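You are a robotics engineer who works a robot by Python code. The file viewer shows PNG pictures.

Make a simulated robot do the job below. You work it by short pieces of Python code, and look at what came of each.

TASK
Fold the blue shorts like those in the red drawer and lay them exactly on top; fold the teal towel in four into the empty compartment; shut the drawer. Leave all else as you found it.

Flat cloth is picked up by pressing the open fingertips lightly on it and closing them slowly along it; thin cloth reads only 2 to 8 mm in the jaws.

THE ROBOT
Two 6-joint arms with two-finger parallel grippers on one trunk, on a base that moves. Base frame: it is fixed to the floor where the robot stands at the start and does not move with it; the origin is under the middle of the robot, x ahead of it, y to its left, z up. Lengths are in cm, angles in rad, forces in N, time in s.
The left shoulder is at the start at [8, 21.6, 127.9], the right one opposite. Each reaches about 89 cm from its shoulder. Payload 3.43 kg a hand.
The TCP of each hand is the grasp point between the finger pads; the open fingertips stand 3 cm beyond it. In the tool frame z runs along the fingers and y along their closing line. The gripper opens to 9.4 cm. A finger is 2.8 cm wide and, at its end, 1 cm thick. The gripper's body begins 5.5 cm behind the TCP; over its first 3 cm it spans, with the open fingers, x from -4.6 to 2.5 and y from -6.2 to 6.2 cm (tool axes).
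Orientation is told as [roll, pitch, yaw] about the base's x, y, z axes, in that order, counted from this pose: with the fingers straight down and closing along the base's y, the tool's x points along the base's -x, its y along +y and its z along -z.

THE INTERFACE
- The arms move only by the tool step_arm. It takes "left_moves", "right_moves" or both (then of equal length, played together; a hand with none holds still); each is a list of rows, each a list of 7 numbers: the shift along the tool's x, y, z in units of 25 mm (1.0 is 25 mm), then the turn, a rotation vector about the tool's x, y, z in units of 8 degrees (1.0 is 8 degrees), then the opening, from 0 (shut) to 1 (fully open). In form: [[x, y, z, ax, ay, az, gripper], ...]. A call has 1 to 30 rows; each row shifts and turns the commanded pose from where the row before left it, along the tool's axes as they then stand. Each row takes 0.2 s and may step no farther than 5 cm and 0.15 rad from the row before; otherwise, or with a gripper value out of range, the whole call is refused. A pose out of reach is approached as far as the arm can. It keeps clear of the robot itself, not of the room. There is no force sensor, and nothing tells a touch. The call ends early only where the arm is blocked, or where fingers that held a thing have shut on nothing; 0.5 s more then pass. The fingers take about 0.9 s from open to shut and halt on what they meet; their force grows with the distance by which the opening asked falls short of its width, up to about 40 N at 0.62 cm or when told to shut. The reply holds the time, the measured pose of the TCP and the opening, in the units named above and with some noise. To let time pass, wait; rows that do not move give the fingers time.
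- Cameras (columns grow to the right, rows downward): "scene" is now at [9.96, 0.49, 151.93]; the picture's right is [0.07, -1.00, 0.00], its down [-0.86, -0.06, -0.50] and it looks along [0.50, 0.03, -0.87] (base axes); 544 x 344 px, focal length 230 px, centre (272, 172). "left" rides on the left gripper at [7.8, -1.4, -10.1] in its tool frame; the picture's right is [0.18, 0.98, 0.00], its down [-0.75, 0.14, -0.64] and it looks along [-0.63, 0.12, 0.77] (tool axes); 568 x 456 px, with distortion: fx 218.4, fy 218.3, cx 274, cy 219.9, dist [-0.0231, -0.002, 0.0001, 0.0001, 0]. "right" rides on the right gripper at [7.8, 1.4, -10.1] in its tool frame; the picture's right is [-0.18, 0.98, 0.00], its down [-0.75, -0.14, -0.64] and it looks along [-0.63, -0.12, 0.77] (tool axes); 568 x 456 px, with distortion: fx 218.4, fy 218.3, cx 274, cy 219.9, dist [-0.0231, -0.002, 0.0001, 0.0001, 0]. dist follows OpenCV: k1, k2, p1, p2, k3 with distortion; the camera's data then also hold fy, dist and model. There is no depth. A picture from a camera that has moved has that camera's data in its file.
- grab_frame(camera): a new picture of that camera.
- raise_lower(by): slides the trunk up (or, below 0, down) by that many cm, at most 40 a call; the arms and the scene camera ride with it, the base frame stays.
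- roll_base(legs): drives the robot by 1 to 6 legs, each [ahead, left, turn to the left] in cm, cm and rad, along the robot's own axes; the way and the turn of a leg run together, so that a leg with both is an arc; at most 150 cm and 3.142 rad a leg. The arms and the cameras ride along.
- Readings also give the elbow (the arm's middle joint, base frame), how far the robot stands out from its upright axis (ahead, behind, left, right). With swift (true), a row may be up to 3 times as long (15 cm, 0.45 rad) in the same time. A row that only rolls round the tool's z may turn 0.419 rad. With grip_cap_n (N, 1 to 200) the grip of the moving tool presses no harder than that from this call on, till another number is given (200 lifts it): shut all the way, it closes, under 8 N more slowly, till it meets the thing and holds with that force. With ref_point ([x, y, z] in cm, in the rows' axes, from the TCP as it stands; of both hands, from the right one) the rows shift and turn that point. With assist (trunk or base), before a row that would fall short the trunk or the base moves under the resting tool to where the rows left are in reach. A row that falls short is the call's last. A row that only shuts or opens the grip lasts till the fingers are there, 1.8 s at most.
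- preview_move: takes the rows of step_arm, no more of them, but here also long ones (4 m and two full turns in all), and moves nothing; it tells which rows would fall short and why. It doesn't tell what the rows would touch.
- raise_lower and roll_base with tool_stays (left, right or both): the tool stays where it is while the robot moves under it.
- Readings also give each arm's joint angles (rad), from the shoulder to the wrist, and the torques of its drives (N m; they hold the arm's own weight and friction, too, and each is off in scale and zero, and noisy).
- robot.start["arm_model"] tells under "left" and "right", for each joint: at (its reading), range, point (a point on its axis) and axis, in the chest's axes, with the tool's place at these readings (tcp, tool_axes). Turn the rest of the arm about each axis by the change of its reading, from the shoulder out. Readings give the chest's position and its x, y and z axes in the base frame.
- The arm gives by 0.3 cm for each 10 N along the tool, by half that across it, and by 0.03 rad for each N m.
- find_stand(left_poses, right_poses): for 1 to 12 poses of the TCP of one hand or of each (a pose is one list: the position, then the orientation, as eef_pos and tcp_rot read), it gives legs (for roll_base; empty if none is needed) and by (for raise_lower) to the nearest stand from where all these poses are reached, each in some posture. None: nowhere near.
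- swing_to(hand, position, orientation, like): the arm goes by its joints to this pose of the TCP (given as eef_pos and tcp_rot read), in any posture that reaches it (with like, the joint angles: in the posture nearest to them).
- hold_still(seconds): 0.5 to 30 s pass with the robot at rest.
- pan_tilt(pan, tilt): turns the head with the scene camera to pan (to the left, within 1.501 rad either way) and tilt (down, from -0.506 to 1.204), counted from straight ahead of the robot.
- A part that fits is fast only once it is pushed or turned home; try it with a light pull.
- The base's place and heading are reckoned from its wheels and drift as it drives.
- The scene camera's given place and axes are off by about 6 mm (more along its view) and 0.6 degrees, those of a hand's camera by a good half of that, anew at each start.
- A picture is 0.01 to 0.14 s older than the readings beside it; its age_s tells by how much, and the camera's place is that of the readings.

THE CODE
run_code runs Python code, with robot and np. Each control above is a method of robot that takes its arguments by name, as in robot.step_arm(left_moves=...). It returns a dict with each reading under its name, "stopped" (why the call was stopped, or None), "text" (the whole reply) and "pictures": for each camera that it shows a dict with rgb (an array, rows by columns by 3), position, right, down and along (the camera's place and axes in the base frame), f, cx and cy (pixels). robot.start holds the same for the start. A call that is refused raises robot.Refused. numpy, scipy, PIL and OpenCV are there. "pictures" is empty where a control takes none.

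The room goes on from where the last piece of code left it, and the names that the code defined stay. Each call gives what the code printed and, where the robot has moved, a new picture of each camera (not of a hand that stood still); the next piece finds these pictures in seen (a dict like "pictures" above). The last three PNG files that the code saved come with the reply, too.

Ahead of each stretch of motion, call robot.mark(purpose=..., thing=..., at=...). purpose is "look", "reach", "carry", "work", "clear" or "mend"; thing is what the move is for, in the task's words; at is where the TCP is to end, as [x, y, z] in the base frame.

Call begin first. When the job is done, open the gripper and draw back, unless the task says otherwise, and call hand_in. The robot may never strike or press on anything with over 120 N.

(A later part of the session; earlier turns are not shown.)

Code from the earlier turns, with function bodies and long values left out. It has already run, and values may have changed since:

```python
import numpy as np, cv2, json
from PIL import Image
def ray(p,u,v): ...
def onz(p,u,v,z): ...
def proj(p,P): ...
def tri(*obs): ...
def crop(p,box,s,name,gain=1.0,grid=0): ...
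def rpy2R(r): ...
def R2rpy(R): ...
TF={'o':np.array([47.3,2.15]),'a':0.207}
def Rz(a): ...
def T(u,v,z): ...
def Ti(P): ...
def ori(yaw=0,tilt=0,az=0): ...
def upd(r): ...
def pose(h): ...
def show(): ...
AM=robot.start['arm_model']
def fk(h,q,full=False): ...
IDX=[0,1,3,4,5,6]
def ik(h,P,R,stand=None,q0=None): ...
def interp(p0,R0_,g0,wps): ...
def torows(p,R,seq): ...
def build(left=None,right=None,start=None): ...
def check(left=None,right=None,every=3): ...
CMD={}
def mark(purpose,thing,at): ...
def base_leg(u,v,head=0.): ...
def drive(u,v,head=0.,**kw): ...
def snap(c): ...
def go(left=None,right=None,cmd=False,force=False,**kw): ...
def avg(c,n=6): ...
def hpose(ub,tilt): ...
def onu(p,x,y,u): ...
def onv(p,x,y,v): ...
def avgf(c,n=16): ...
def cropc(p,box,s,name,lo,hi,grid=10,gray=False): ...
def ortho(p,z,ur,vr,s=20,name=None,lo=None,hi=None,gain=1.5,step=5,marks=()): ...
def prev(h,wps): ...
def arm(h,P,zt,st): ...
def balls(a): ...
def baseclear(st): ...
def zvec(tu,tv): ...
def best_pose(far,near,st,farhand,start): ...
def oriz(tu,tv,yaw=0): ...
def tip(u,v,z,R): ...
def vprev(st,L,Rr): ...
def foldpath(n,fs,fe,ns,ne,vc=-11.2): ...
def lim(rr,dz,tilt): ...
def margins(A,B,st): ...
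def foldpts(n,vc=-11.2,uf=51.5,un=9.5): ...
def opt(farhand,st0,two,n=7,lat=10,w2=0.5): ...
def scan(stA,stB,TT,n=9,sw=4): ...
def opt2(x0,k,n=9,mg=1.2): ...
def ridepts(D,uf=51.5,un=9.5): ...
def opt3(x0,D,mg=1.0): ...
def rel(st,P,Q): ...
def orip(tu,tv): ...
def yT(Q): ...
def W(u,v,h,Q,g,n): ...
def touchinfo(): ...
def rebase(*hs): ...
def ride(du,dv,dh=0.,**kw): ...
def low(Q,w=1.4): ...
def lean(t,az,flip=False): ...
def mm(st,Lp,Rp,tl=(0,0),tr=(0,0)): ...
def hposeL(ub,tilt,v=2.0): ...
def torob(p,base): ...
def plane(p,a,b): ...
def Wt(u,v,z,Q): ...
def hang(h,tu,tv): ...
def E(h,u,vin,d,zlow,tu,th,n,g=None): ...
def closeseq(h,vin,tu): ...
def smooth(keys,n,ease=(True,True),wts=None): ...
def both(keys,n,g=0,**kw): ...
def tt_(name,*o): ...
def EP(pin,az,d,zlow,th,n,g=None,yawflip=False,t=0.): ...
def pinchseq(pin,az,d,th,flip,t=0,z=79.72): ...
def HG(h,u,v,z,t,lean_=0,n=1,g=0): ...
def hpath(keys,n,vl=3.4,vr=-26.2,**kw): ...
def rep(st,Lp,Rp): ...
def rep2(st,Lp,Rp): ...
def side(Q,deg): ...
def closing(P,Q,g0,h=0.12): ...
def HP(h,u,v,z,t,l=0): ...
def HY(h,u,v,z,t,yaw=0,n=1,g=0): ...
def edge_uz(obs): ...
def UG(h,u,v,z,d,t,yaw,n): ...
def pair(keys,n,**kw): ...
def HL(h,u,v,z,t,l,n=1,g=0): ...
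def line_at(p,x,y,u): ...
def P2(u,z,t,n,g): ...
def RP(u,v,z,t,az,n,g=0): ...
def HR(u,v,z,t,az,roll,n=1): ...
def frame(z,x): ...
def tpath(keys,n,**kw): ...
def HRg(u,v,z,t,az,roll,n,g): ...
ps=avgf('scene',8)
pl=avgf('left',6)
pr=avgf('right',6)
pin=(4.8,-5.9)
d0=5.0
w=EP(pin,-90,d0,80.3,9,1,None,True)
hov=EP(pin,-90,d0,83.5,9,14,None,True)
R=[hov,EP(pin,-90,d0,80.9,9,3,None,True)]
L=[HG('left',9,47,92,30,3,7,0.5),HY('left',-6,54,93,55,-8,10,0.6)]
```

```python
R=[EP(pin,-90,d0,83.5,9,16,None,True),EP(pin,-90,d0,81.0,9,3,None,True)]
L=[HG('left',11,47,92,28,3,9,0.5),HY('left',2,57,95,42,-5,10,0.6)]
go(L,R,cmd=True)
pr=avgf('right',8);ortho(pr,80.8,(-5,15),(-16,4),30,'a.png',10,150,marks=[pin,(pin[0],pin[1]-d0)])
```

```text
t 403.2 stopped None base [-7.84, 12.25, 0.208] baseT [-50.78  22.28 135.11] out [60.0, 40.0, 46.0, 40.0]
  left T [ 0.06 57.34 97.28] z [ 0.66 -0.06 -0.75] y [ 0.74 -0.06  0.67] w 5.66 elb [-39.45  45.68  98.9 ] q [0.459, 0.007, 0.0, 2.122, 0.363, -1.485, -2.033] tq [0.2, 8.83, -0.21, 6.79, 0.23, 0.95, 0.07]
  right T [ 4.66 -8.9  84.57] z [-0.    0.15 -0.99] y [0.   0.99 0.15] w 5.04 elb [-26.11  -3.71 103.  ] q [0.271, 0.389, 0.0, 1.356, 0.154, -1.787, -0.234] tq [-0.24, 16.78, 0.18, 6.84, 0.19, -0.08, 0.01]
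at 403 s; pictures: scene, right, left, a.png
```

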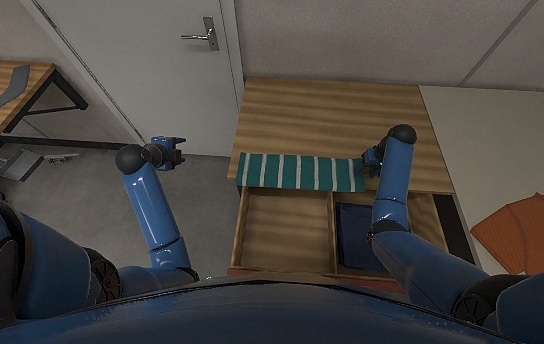

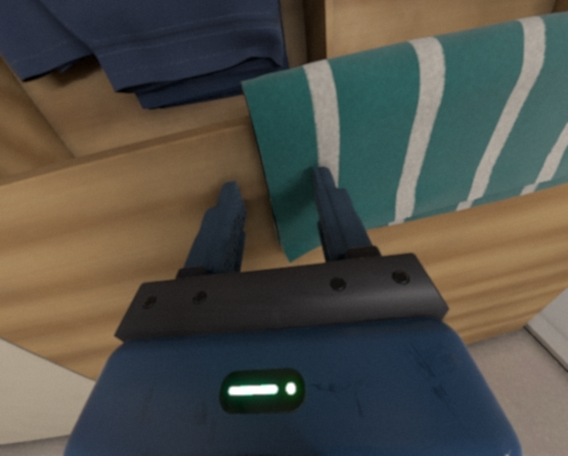

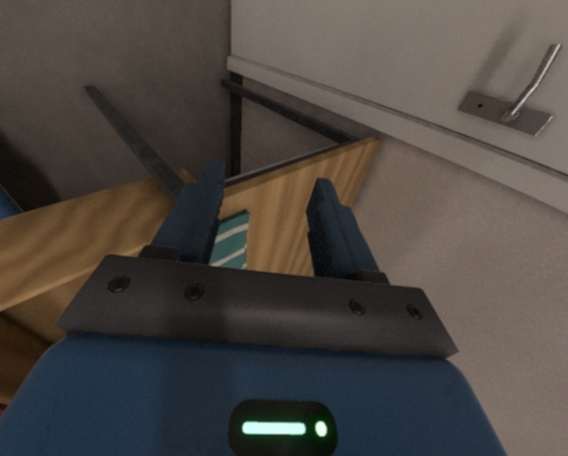

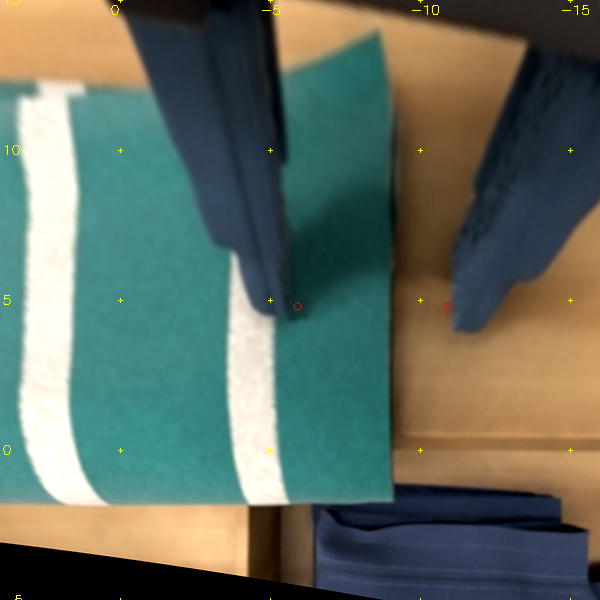

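```python
import inspect
upd(robot.grab_frame(camera='scene'));show()
ps=avgf('scene',8);pr=avgf('right',8);pl=avgf('left',8)
Image.fromarray(cv2.resize(ps['rgb'],None,fx=2,fy=2,interpolation=cv2.INTER_CUBIC)).save('s.png')
Image.fromarray(cv2.resize(pr['rgb'],None,fx=2,fy=2,interpolation=cv2.INTER_CUBIC)).save('r.png')
ortho(ps,80.8,(-15,35),(-20,50),14,'o.png');
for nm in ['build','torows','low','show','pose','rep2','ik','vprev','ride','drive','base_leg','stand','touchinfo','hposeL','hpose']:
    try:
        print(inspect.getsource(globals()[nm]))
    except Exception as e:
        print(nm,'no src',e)
```

```text
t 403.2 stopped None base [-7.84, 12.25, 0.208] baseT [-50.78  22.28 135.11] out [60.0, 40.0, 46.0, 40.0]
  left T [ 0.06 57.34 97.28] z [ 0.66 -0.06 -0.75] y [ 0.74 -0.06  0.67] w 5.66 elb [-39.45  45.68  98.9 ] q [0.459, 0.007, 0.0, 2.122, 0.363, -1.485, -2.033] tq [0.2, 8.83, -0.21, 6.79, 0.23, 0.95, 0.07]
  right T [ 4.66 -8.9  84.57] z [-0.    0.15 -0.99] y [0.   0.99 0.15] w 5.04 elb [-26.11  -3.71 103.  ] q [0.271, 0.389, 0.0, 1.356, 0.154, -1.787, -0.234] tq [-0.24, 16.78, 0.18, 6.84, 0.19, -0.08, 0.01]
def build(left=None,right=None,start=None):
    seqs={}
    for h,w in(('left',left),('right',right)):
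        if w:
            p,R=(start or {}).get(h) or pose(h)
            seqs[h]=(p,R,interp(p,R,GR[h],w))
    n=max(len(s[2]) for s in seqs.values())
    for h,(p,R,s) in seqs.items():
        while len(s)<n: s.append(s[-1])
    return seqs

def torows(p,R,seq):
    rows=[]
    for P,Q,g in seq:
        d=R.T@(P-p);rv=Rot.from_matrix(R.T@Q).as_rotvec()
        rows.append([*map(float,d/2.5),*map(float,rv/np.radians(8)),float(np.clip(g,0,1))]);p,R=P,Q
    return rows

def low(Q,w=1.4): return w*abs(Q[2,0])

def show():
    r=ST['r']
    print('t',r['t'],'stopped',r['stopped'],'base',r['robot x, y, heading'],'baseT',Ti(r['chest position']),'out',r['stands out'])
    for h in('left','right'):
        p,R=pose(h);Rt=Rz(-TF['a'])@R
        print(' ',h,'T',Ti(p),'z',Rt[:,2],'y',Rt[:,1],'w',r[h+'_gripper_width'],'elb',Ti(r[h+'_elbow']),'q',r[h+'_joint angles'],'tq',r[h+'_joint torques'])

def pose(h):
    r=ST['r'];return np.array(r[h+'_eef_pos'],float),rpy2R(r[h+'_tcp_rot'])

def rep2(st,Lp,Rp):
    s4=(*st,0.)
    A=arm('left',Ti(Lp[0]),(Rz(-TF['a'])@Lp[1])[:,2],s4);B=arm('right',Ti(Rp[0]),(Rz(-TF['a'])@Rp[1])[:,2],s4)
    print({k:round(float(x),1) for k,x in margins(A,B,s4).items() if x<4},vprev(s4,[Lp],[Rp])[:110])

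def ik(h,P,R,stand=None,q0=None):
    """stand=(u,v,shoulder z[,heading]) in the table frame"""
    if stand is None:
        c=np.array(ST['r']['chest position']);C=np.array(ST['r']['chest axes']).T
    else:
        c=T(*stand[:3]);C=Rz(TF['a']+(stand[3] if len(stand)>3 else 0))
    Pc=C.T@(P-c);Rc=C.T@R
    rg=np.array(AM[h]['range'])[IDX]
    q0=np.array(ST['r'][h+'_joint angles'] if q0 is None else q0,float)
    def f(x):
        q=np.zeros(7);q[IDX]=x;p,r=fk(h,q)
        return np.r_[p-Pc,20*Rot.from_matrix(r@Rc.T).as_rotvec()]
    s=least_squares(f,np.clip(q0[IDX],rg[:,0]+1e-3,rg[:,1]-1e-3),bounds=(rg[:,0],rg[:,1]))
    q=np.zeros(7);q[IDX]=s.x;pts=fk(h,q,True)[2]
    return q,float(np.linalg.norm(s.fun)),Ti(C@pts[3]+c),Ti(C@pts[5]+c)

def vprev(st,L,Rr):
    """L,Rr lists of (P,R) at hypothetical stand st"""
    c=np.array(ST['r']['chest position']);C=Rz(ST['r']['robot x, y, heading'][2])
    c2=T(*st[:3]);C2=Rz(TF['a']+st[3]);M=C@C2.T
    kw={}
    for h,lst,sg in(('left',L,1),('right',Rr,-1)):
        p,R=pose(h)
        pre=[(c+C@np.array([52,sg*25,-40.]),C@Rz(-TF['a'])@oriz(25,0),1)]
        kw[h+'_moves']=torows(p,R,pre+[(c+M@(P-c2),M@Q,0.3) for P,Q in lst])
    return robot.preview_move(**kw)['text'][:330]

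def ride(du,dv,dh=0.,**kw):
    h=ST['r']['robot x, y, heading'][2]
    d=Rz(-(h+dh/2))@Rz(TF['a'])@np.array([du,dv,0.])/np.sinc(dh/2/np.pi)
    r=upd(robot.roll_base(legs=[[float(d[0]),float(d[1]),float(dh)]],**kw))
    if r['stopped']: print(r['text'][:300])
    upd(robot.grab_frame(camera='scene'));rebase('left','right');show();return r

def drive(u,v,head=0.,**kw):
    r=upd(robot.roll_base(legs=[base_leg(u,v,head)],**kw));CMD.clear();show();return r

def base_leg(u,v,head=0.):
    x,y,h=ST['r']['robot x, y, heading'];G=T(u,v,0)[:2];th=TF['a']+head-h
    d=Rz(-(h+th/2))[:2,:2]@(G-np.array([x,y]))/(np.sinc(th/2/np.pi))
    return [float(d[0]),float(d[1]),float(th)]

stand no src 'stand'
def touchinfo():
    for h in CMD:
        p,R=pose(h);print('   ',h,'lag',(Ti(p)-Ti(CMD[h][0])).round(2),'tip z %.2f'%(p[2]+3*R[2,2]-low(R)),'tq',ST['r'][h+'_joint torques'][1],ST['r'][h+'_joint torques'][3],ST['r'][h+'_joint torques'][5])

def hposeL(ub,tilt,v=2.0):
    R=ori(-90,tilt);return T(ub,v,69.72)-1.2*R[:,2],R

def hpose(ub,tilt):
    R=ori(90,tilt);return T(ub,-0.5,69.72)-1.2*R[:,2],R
at 403 s; pictures: s.png, r.png, o.png
```

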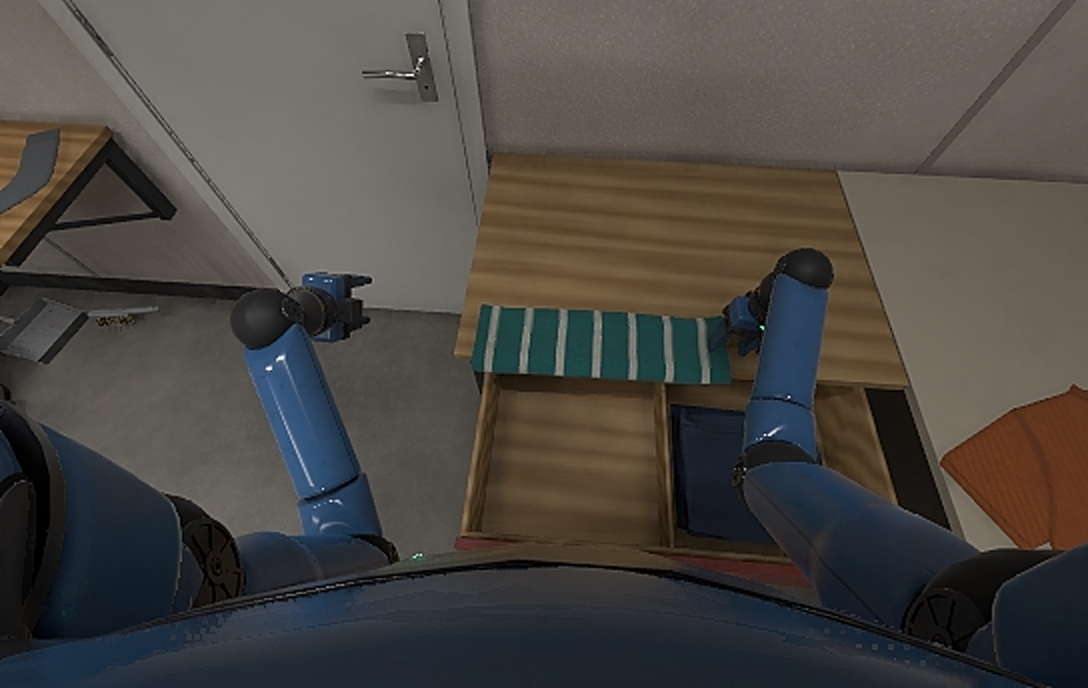

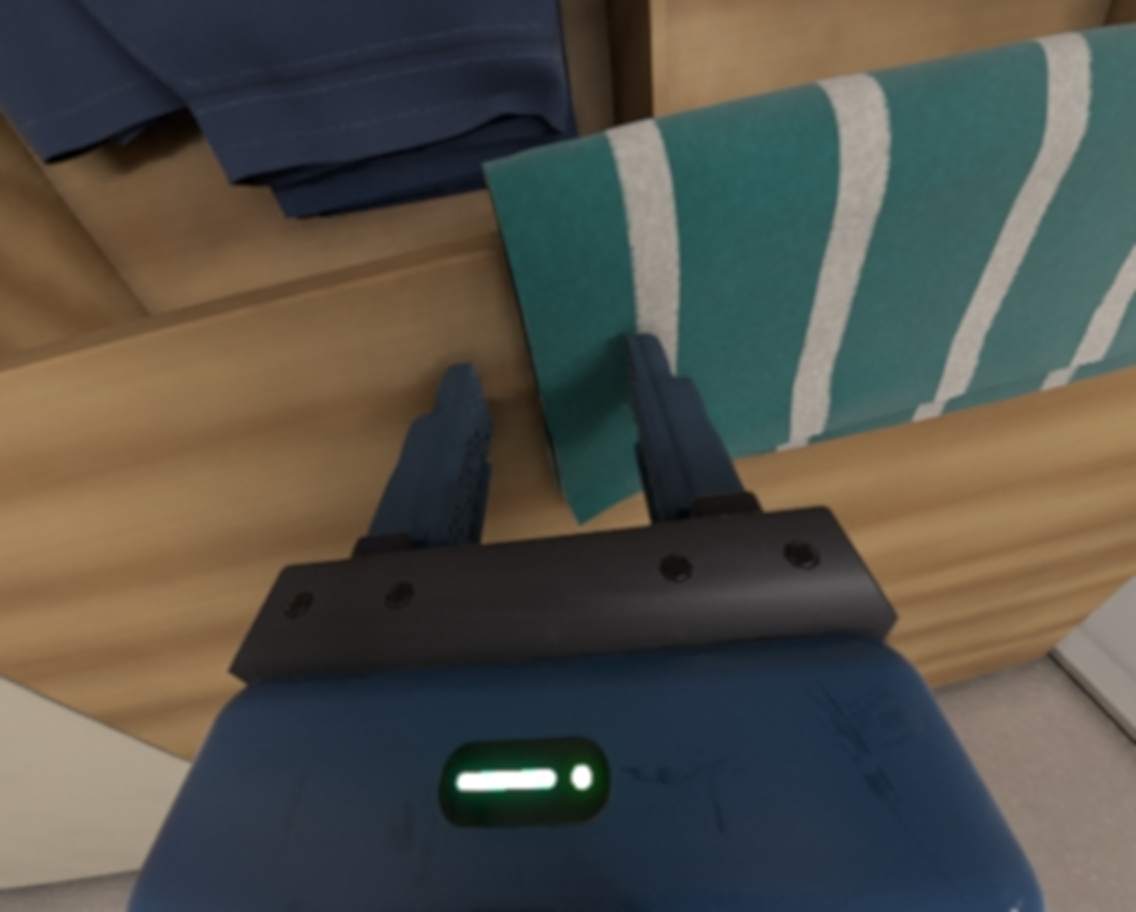

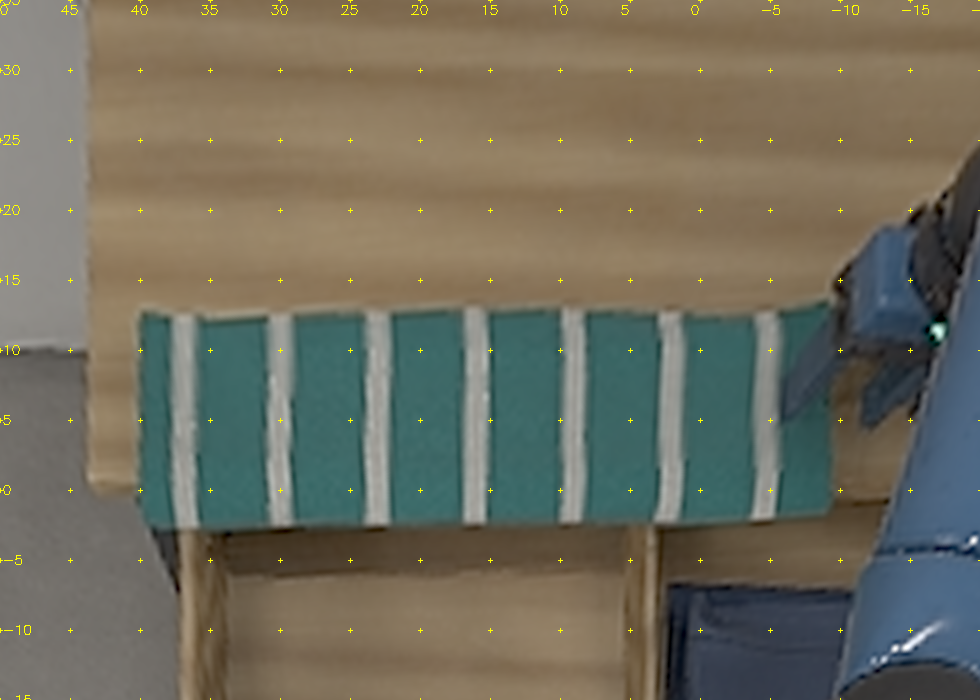

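```python
pin=(4.8,-5.7);d0=5.0
seq=[EP(pin,-90,d0,79.9,9,2,None,True)]+pinchseq(pin,-90,d0,9,True)
mark('reach','teal towel',seq[-1][0])
go(right=seq,cmd=True);touchinfo()
pr=avgf('right',6)
Image.fromarray(cv2.resize(pr['rgb'],None,fx=2,fy=2,interpolation=cv2.INTER_CUBIC)).save('r.png')
ps=avgf('scene',8);ortho(ps,80.8,(-15,25),(-20,30),20,'o.png');
```

```text
off right [-0.07 -0.15  0.36]
t 405.9 stopped None base [-7.84, 12.25, 0.208] baseT [-50.84  22.31 135.11] out [60.0, 40.0, 46.0, 38.0]
  left T [ 0.03 57.36 97.29] z [ 0.66 -0.06 -0.75] y [ 0.74 -0.06  0.67] w 5.66 elb [-39.45  45.68  98.9 ] q [0.459, 0.007, 0.0, 2.121, 0.361, -1.485, -2.033] tq [0.58, 8.54, -0.07, 7.37, 0.28, 0.82, 0.0]
  right T [ 4.73 -6.57 83.44] z [-0.    0.16 -0.99] y [-0.    0.99  0.16] w 0.78 elb [-26.34  -2.85 102.7 ] q [0.225, 0.375, 0.0, 1.342, 0.157, -1.752, -0.199] tq [-0.84, 13.6, 0.07, 5.35, 0.2, -0.04, 0.04]
    left lag [0.03 0.19 0.06] tip z 95.05 tq 8.54 7.37 0.82
    right lag [-0.07 -0.15  0.36] tip z 80.48 tq 13.6 5.35 -0.04
at 406 s; pictures: scene, right, r.png, o.png
```

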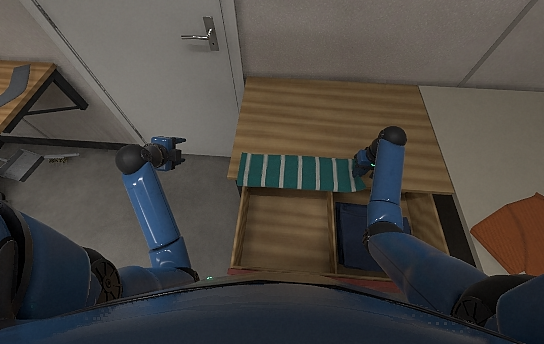

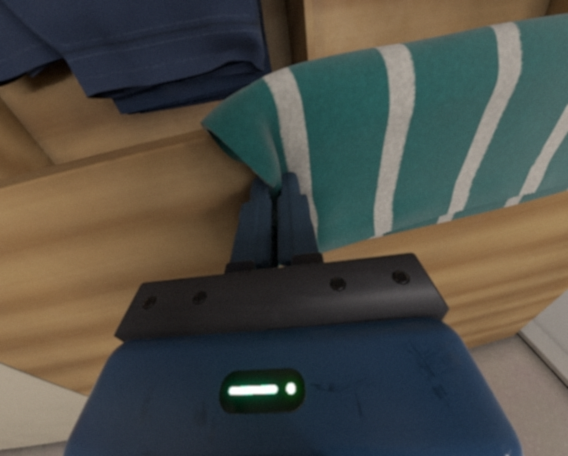

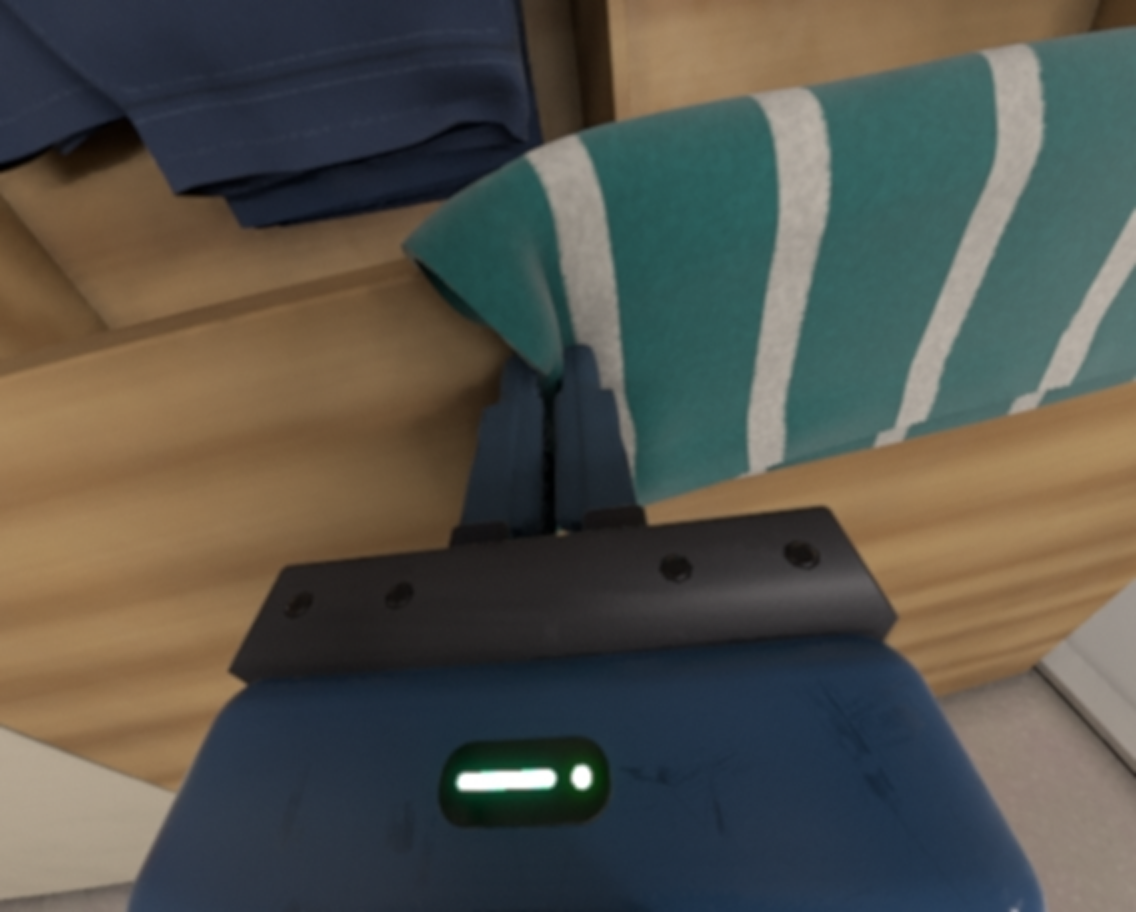

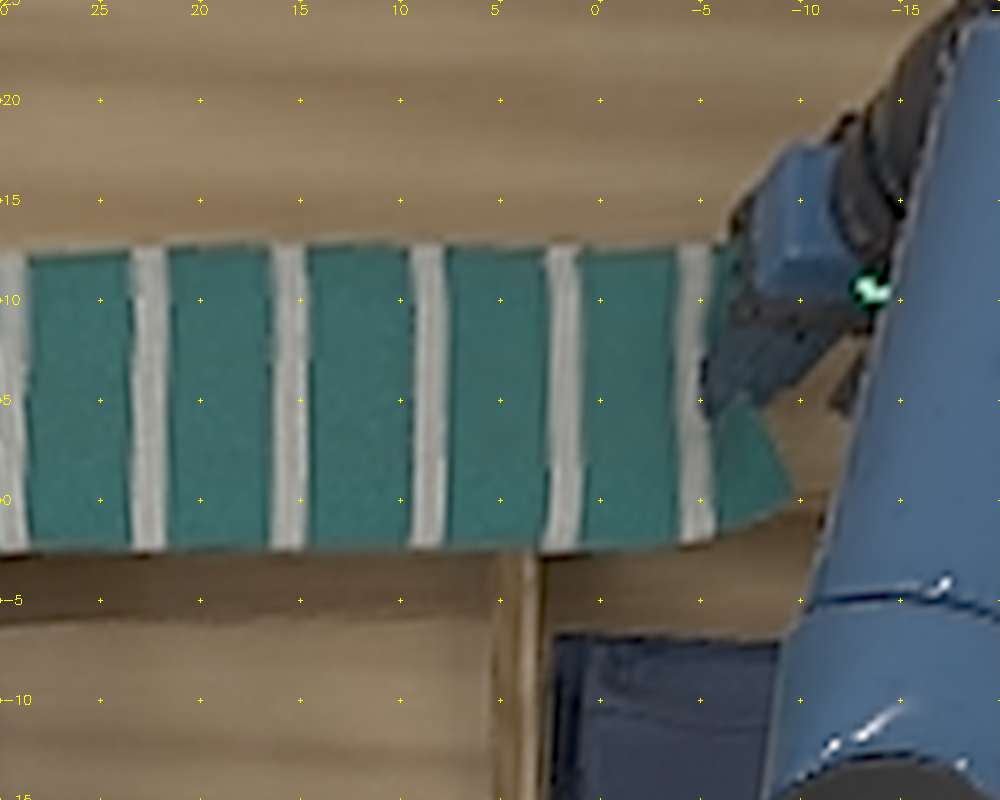

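```python
def RW(u,v,z,tu,tv,n=1,g=0,yaw=0):
    Q=oriz(tu,tv,yaw);return (tip(u,v,z,Q),Q,g,n)
p,R=CMD['right'];print(Ti(p+3*R[:,2]),(Rz(-TF['a'])@R).round(2),(Rz(-TF['a'])@oriz(0,9)).round(2))
keys=[(4.8,-5.95,80.2,0,9),(4.8,-5.3,82.3,3,8),(4.7,-2.6,86.5,9,5)]
path=[RW(*k) for k in smooth(keys,5)]
check(right=path,every=2)
full=[(4.7,-2.6,86.5,9,5),(4.6,4,92,14,2),(4.6,14,95,17,-2),(4.6,24,93,18,-6),(4.6,32,88,17,-10),(4.6,36.5,82.5,16,-14)]
check(right=path+[RW(*k) for k in smooth(full,18)],every=3)
```

```text
[ 4.8  -5.95 80.12] [[-1.   -0.   -0.  ]
 [-0.    0.99  0.16]
 [-0.    0.16 -0.99]] [[-1.    0.   -0.  ]
 [-0.    0.99  0.16]
 [ 0.    0.16 -0.99]]
right rows 5 max step 1.86 max turn 0.044
   1 [ 4.61 -5.51 85.71] err 0.00 q [ 0.2   0.33  1.48  0.15 -1.77 -0.17] elb [-27.81  -2.15 102.02] wr [  3.33  -8.27 105.98]
   3 [ 4.31 -3.5  88.76] err 0.00 q [ 0.15  0.28  1.65  0.12 -1.8  -0.11] elb [-29.27  -1.13 101.33] wr [  1.48  -5.49 108.96]
   4 [ 4.23 -2.86 89.45] err 0.00 q [ 0.13  0.27  1.68  0.11 -1.81 -0.1 ] elb [-29.57  -0.84 101.2 ] wr [  1.04  -4.62 109.62]
every row is in reach
right rows 23 max step 3.19 max turn 0.044
   2 [ 4.47 -4.62 87.28] err 0.00 q [ 0.18  0.3   1.57  0.14 -1.79 -0.14] elb [-28.58  -1.66 101.65] wr [  2.39  -7.01 107.53]
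   5 [ 4.19 -2.32 90.05] err 0.00 q [ 0.12  0.27  1.71  0.1  -1.82 -0.08] elb [-29.67  -0.65 101.15] wr [  0.81  -3.99 110.2 ]
   8 [ 3.9   3.07 94.49] err 0.00 q [-0.03  0.26  1.86  0.03 -1.88  0.04] elb [-29.94   1.23 101.02] wr [ -0.91   2.25 114.4 ]
   11 [ 3.74 11.84 97.67] err 0.00 q [-0.27  0.3   1.9  -0.1  -1.92  0.23] elb [-28.93   4.67 101.64] wr [ -2.1   12.23 117.31]
   14 [ 3.68 21.1  96.77] err 0.00 q [-0.49  0.38  1.75 -0.23 -1.87  0.42] elb [-28.04   8.8  102.77] wr [ -2.58  22.7  116.22]
   17 [ 3.71 29.61 93.08] err 0.00 q [-0.66  0.49  1.44 -0.3  -1.76  0.6 ] elb [-26.81  13.28 104.83] wr [ -2.39  32.47 112.43]
   20 [ 3.77 35.82 87.27] err 0.00 q [-0.76  0.65  0.98 -0.35 -1.57  0.79] elb [-24.85  17.99 108.45] wr [ -1.86  40.12 106.49]
   22 [ 3.8 37.2 85.3] err 0.00 q [-0.78  0.72  0.78 -0.36 -1.48  0.85] elb [-23.87  19.71 110.36] wr [ -1.69  41.98 104.46]
every row is in reach
at 406 s; pictures: scene
```

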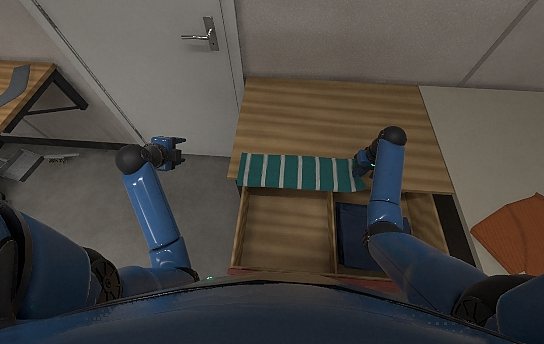

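```python
mark('work','teal towel',RW(4.6,36.5,82.5,16,-14)[0])
go(right=path,cmd=True)
pr=avgf('right',6);pl=avgf('left',6)
Image.fromarray(cv2.resize(pr['rgb'],None,fx=2,fy=2,interpolation=cv2.INTER_CUBIC)).save('r.png')
Image.fromarray(cv2.resize(pl['rgb'],None,fx=2,fy=2,interpolation=cv2.INTER_CUBIC)).save('l.png')
ps=avgf('scene',8);ortho(ps,80.8,(-15,25),(-20,30),20,'o.png');
```

```text
t 407.2 stopped None base [-7.84, 12.25, 0.208] baseT [-50.81  22.29 135.11] out [58.0, 40.0, 46.0, 35.0]
  left T [ 0.06 57.34 97.3 ] z [ 0.66 -0.06 -0.75] y [ 0.74 -0.06  0.67] w 5.66 elb [-39.35  45.66  98.9 ] q [0.459, 0.009, 0.0, 2.121, 0.361, -1.485, -2.033] tq [0.41, 7.98, -0.24, 7.06, 0.3, 0.9, -0.01]
  right T [ 4.09 -2.9  89.59] z [ 0.15  0.09 -0.98] y [-0.02  1.    0.09] w 0.78 elb [-29.6   -0.83 101.2 ] q [0.131, 0.267, 0.0, 1.693, 0.11, -1.815, -0.101] tq [0.04, 14.85, 0.22, 6.93, 0.06, 0.31, 0.01]
at 407 s; pictures: scene, right, r.png, l.png, o.png
```

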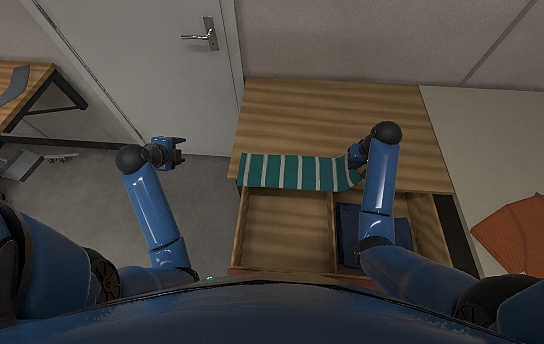

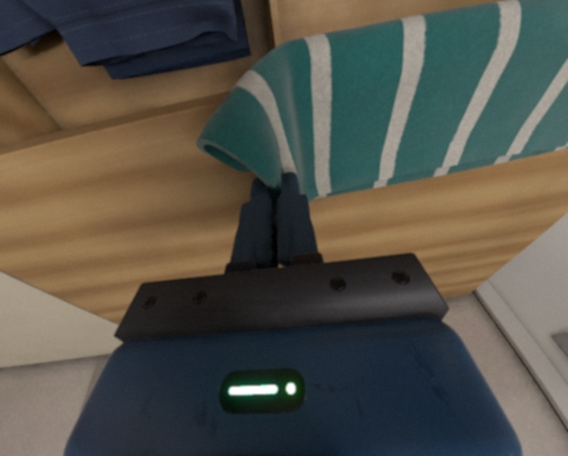

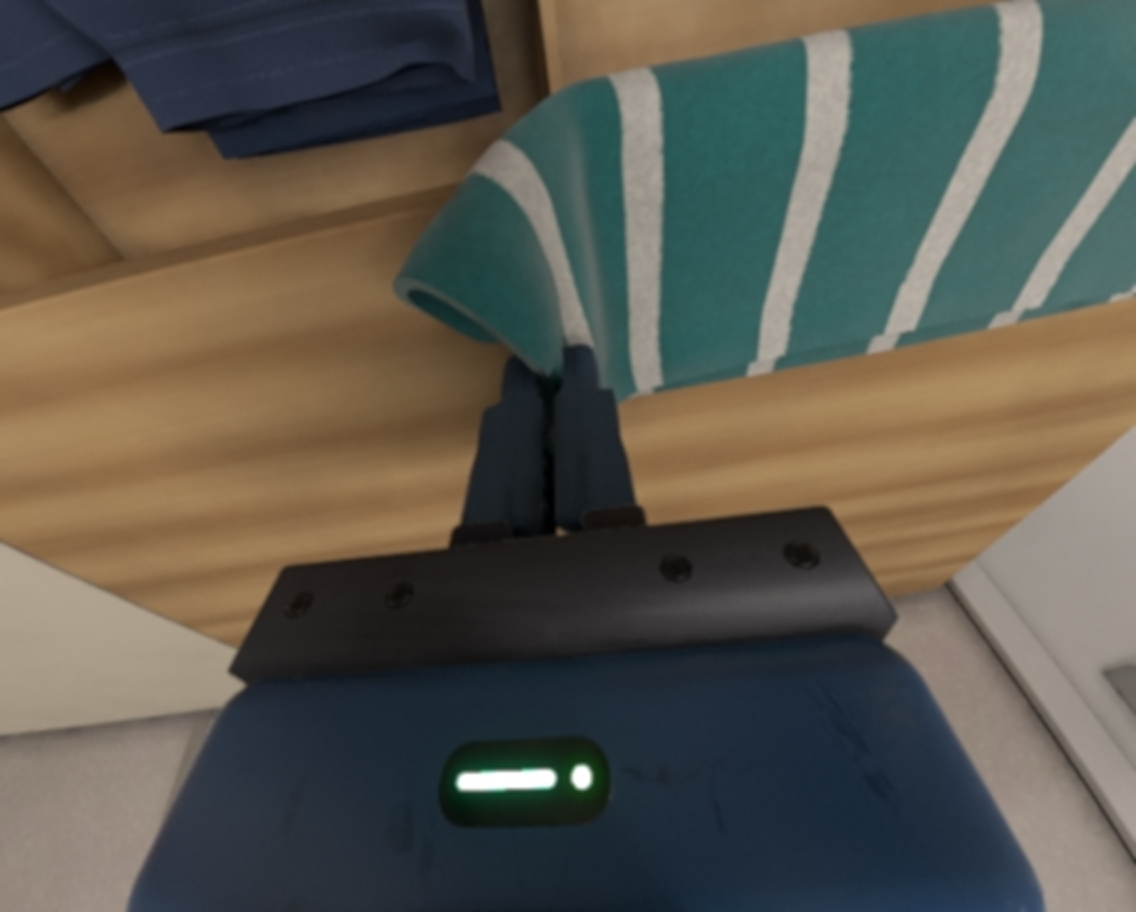

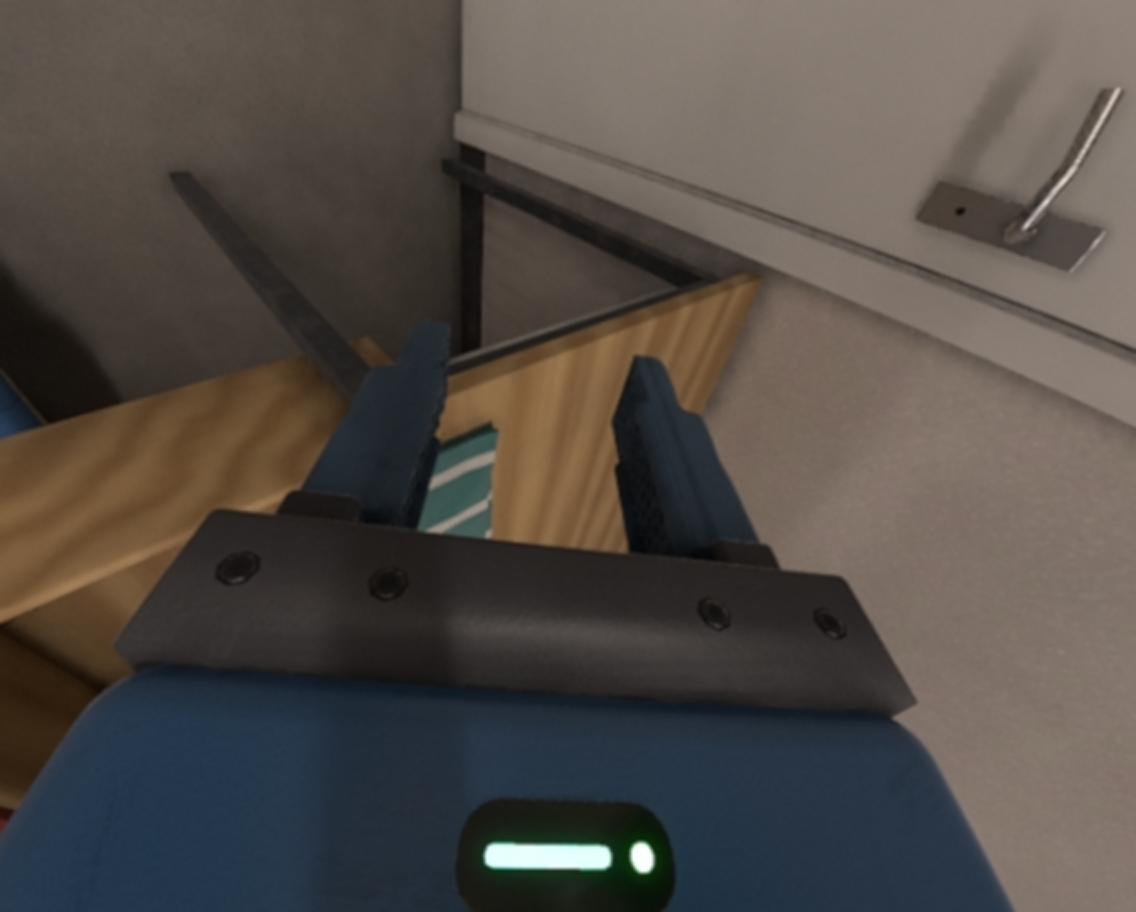

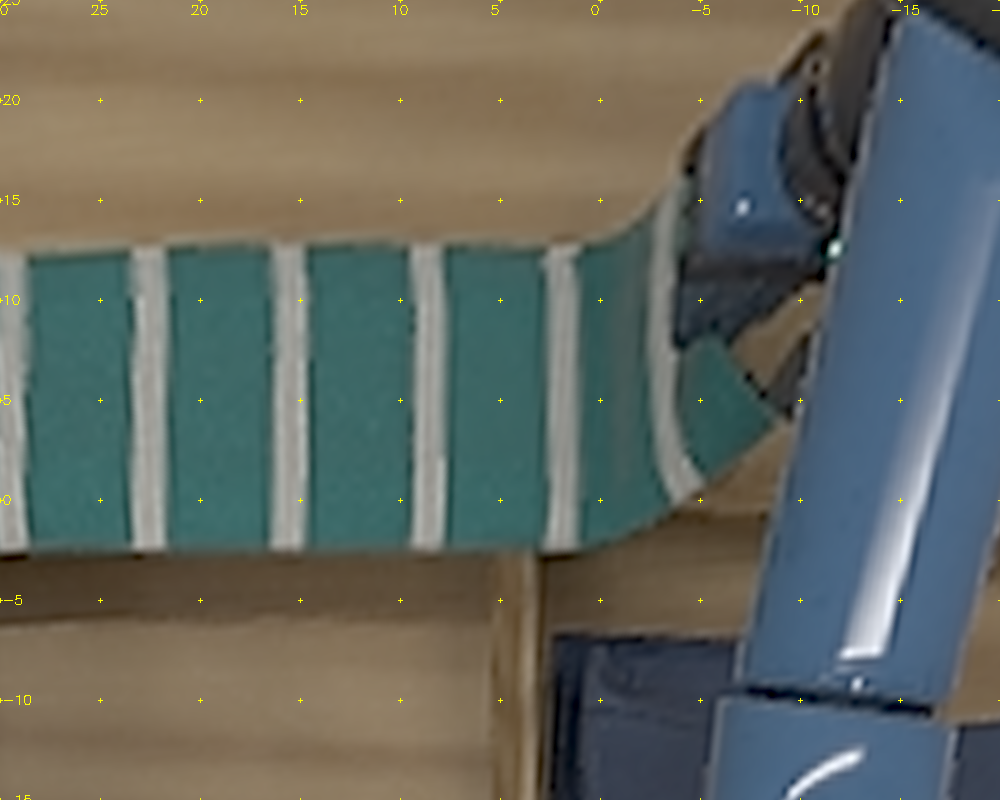

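```python
pr=avgf('right',24);ps=avgf('scene',24)
cropc(pr,(185,100,345,260),6,'r.png',0,150)
cropc(ps,(320,125,390,205),12,'s.png',0,170);
```

```text
at 407 s; pictures: r.png, s.png
```

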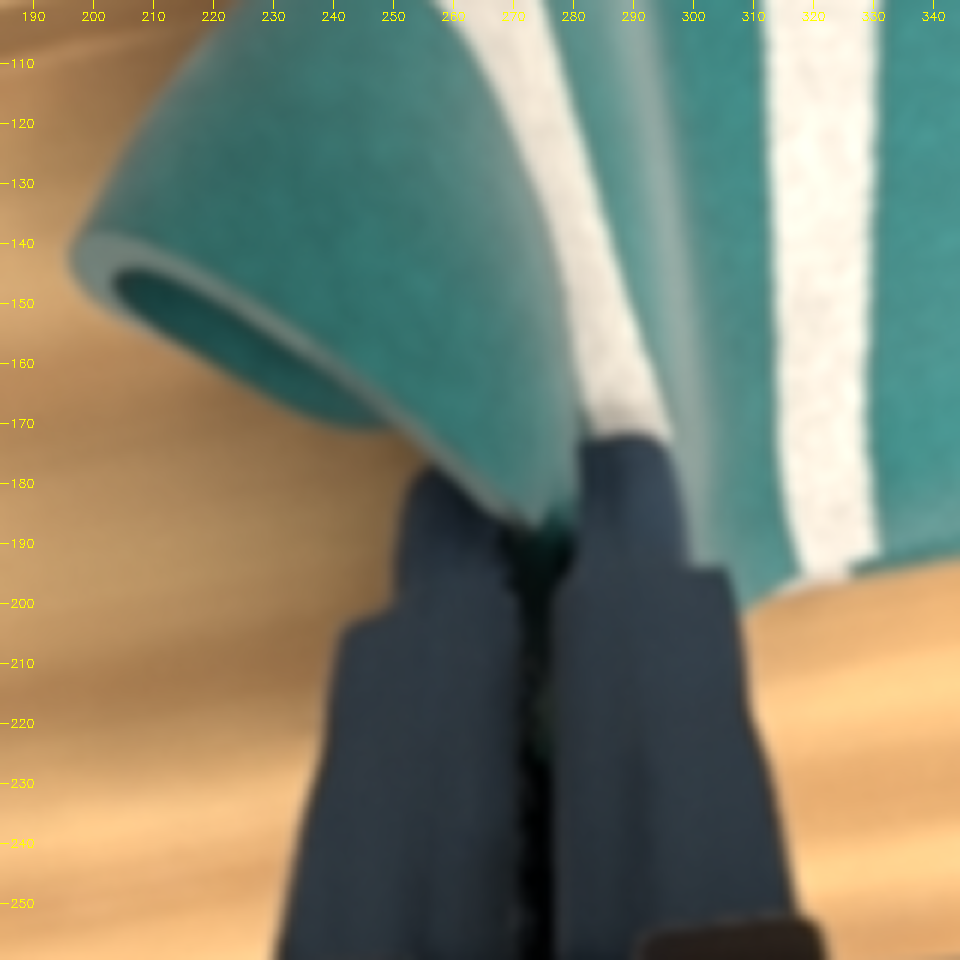

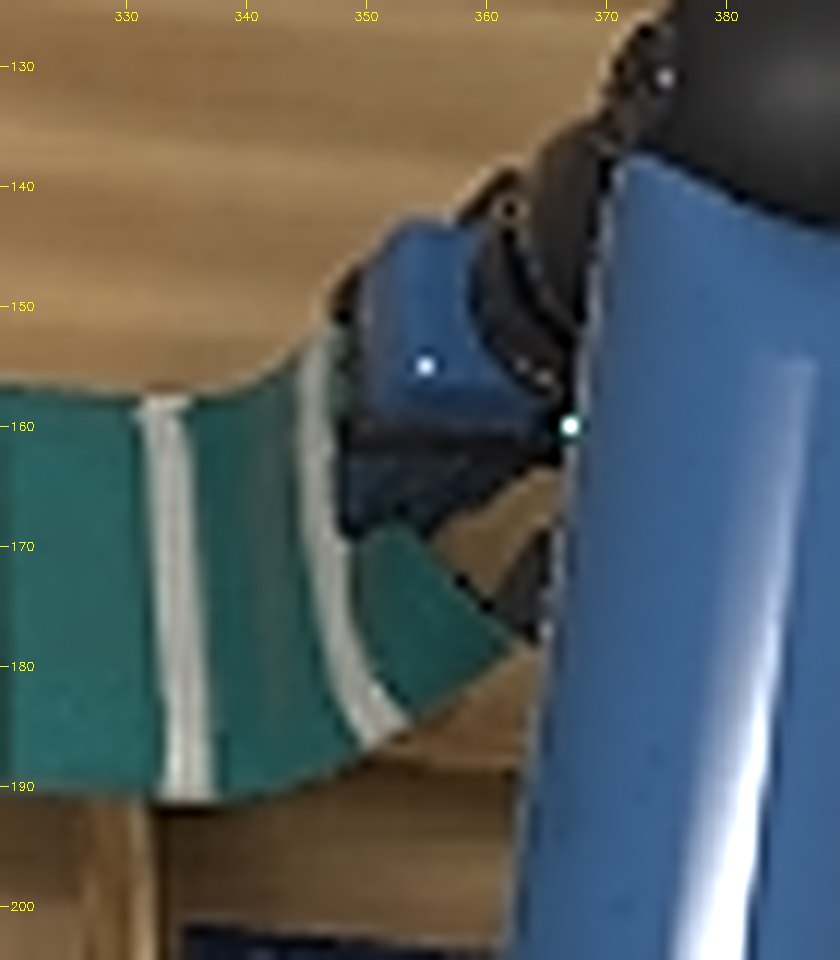

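```python
full=[(4.7,-2.6,86.5,9,5),(4.7,4,92,14,2),(4.7,14,95,17,-2),(4.7,24,93,18,-7),(4.7,31,88.5,17,-12)]
path=[RW(*k) for k in smooth(full,16)]
go(right=path,cmd=True)
pr=avgf('right',8);pl=avgf('left',6)
Image.fromarray(cv2.resize(pr['rgb'],None,fx=2,fy=2,interpolation=cv2.INTER_CUBIC)).save('r.png')
ps=avgf('scene',8);ortho(ps,80.8,(-15,25),(0,50),20,'o.png');
ortho(pr,80.8,(-8,18),(5,47),24,'o2.png');
```

```text
t 410.9 stopped None base [-7.84, 12.25, 0.208] baseT [-50.79  22.32 135.11] out [57.0, 40.0, 46.0, 35.0]
  left T [ 0.08 57.36 97.27] z [ 0.66 -0.06 -0.75] y [ 0.74 -0.06  0.67] w 5.66 elb [-39.35  45.66  98.9 ] q [0.459, 0.007, 0.0, 2.121, 0.361, -1.485, -2.033] tq [0.36, 8.29, -0.2, 7.11, 0.38, 0.86, 0.01]
  right T [ 3.69 31.58 91.29] z [ 0.29 -0.19 -0.94] y [ 0.05  0.98 -0.19] w 0.73 elb [-26.19  14.9  105.9 ] q [-0.703, 0.538, 0.0, 1.295, -0.346, -1.728, 0.663] tq [0.3, 18.99, 0.03, 7.13, -0.39, 0.18, -0.02]
at 411 s; pictures: scene, right, r.png, o.png, o2.png
```

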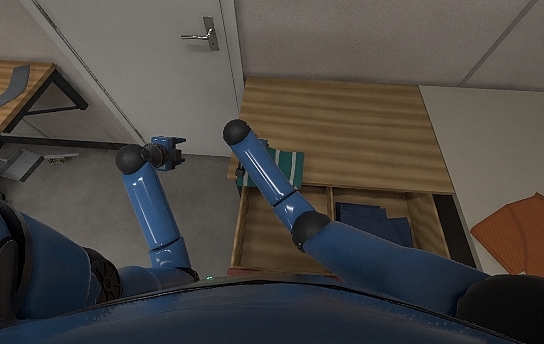

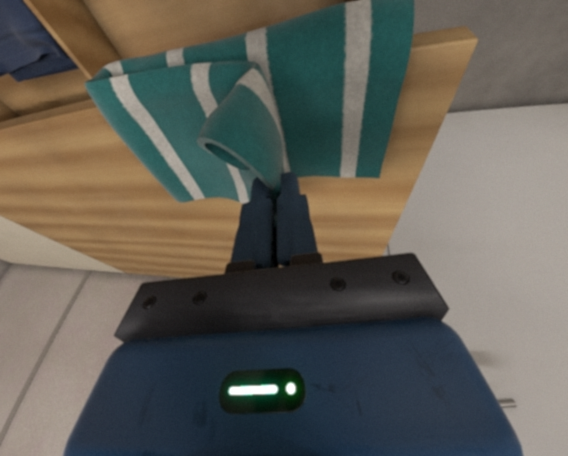

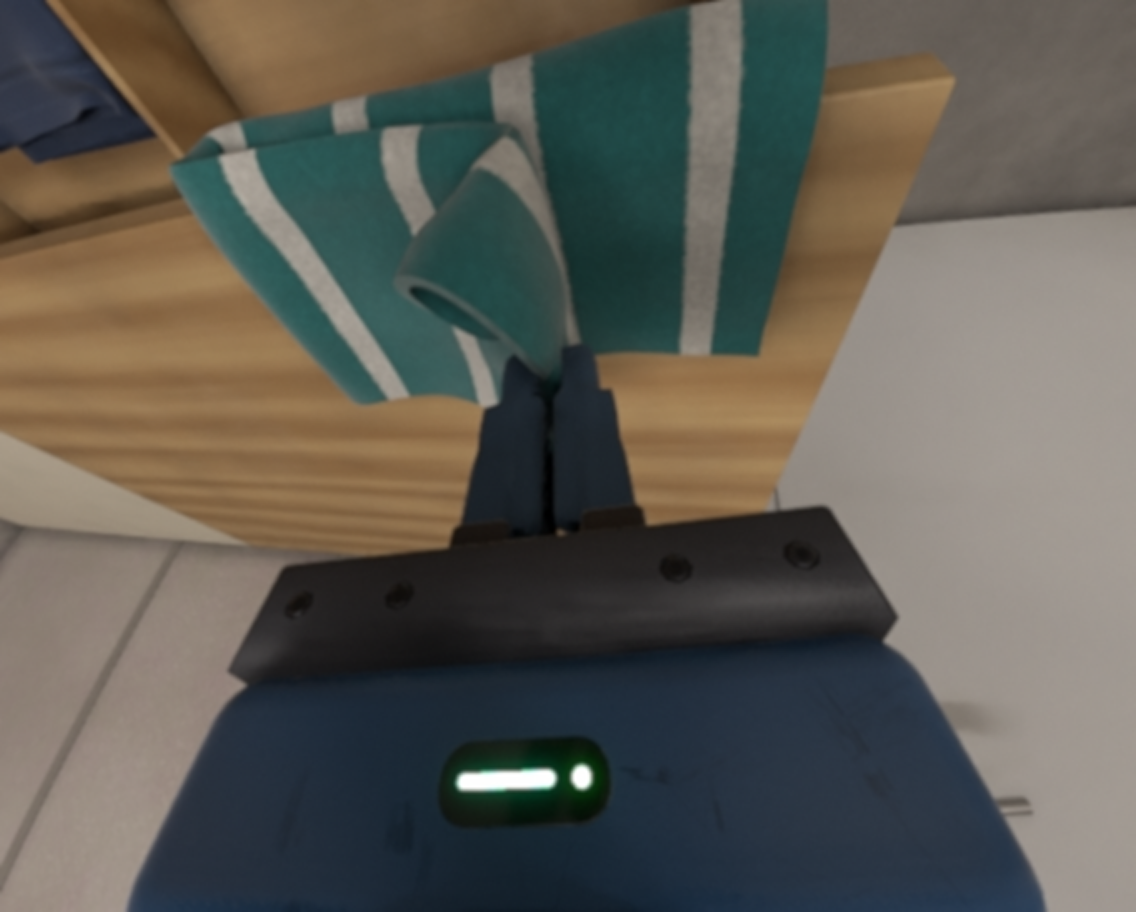

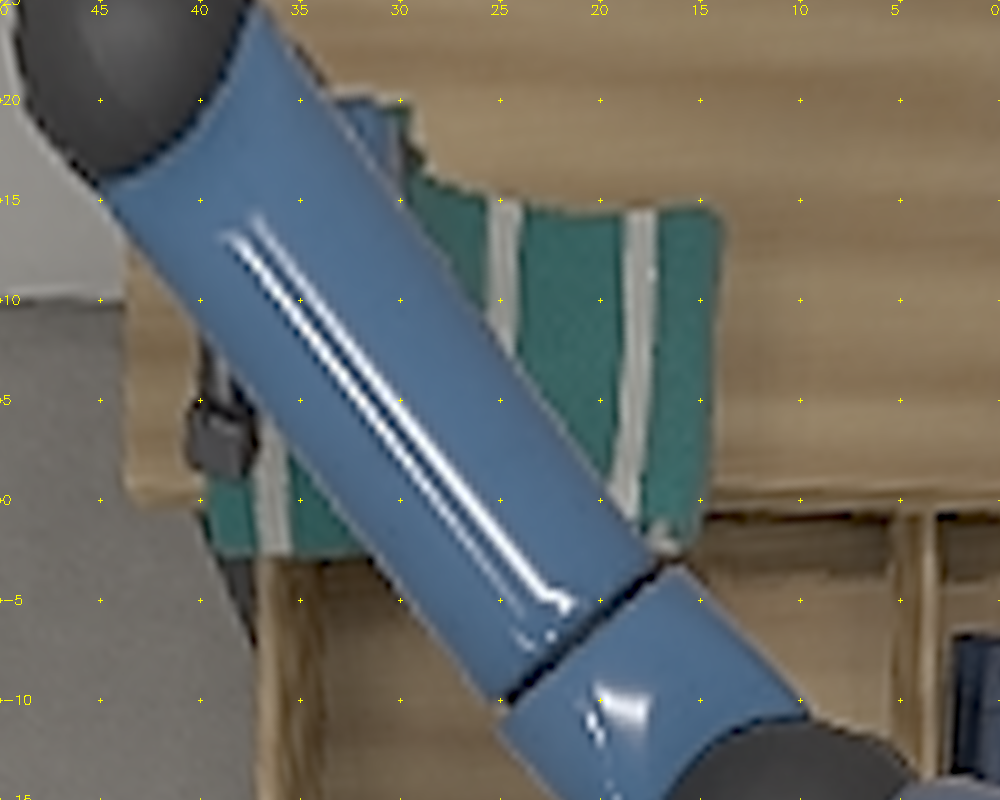

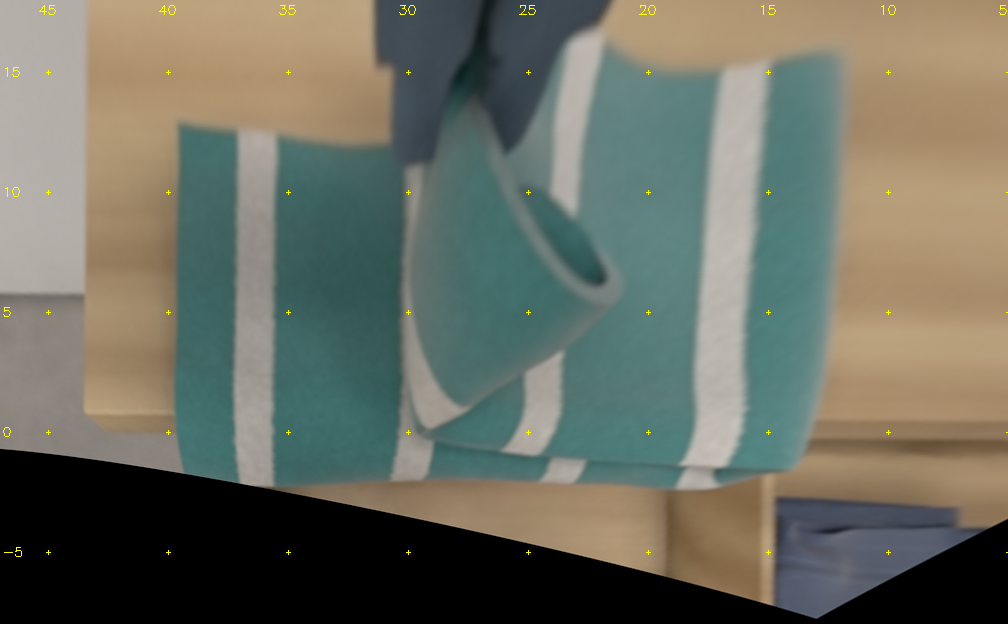

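```python
for (v,z,tu,tv) in [(36.8,82.4,16,-15),(36.8,82.4,16,-25),(36.8,82.4,20,-30),(36.8,82.4,20,-38),(36.8,82.4,25,-45),(42,82.4,16,-10),(42,82.4,20,-15),(43,82.4,22,-8)]:
    P,Q,_,_=RW(4.6,v,z,tu,tv);q,e,el,wr=ik('right',P,Q);print(v,z,tu,tv,round(e,2),q[IDX].round(2),el,wr)
print(AM['right']['range'])
ps=avgf('scene',16);pr=avgf('right',16)
ortho(pr,84.0,(-8,18),(5,47),24,'o2.png');
cropc(ps,(230,135,320,205),10,'s.png',0,170);
```

```text
36.8 82.4 16 -15 0.0 [-0.79  0.75  0.72 -0.38 -1.47  0.87] [-23.54  20.34 111.07] [ -1.68  42.67 104.28]
36.8 82.4 16 -25 0.75 [-0.83  0.99  0.22 -0.49 -1.35  1.03] [-20.97  24.68 118.22] [ -1.92  45.63 103.37]
36.8 82.4 20 -30 1.42 [-0.86  0.97  0.22 -0.57 -1.37  1.11] [-21.85  25.14 117.79] [ -3.56  46.5  102.56]
36.8 82.4 20 -38 3.46 [-0.88  0.97  0.22 -0.62 -1.42  1.13] [-22.36  25.45 117.62] [ -4.53  47.09 102.25]
36.8 82.4 25 -45 4.7 [-0.9   0.95  0.22 -0.71 -1.45  1.22] [-23.26  25.78 117.08] [ -6.21  47.7  101.23]
42 82.4 16 -10 0.0 [-0.83  0.92  0.41 -0.33 -1.28  0.95] [-21.87  23.77 115.98] [ -1.79  45.93 104.67]
42 82.4 20 -15 0.34 [-0.86  1.    0.22 -0.45 -1.21  1.07] [-21.79  25.6  118.52] [ -3.45  47.36 103.94]
43 82.4 22 -8 0.0 [-0.86  0.8   0.61 -0.39 -1.28  0.98] [-24.1   22.6  112.62] [ -4.13  46.04 104.01]
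[[-1.8675, 1.8675], [-1.15192, 2.16421], [0.0, 0.0], [0.03491, 2.56563], [-2.86234, 2.86234], [-2.00713, 2.00713], [-3.00197, 3.00197]]
at 411 s; pictures: o2.png, s.png
```

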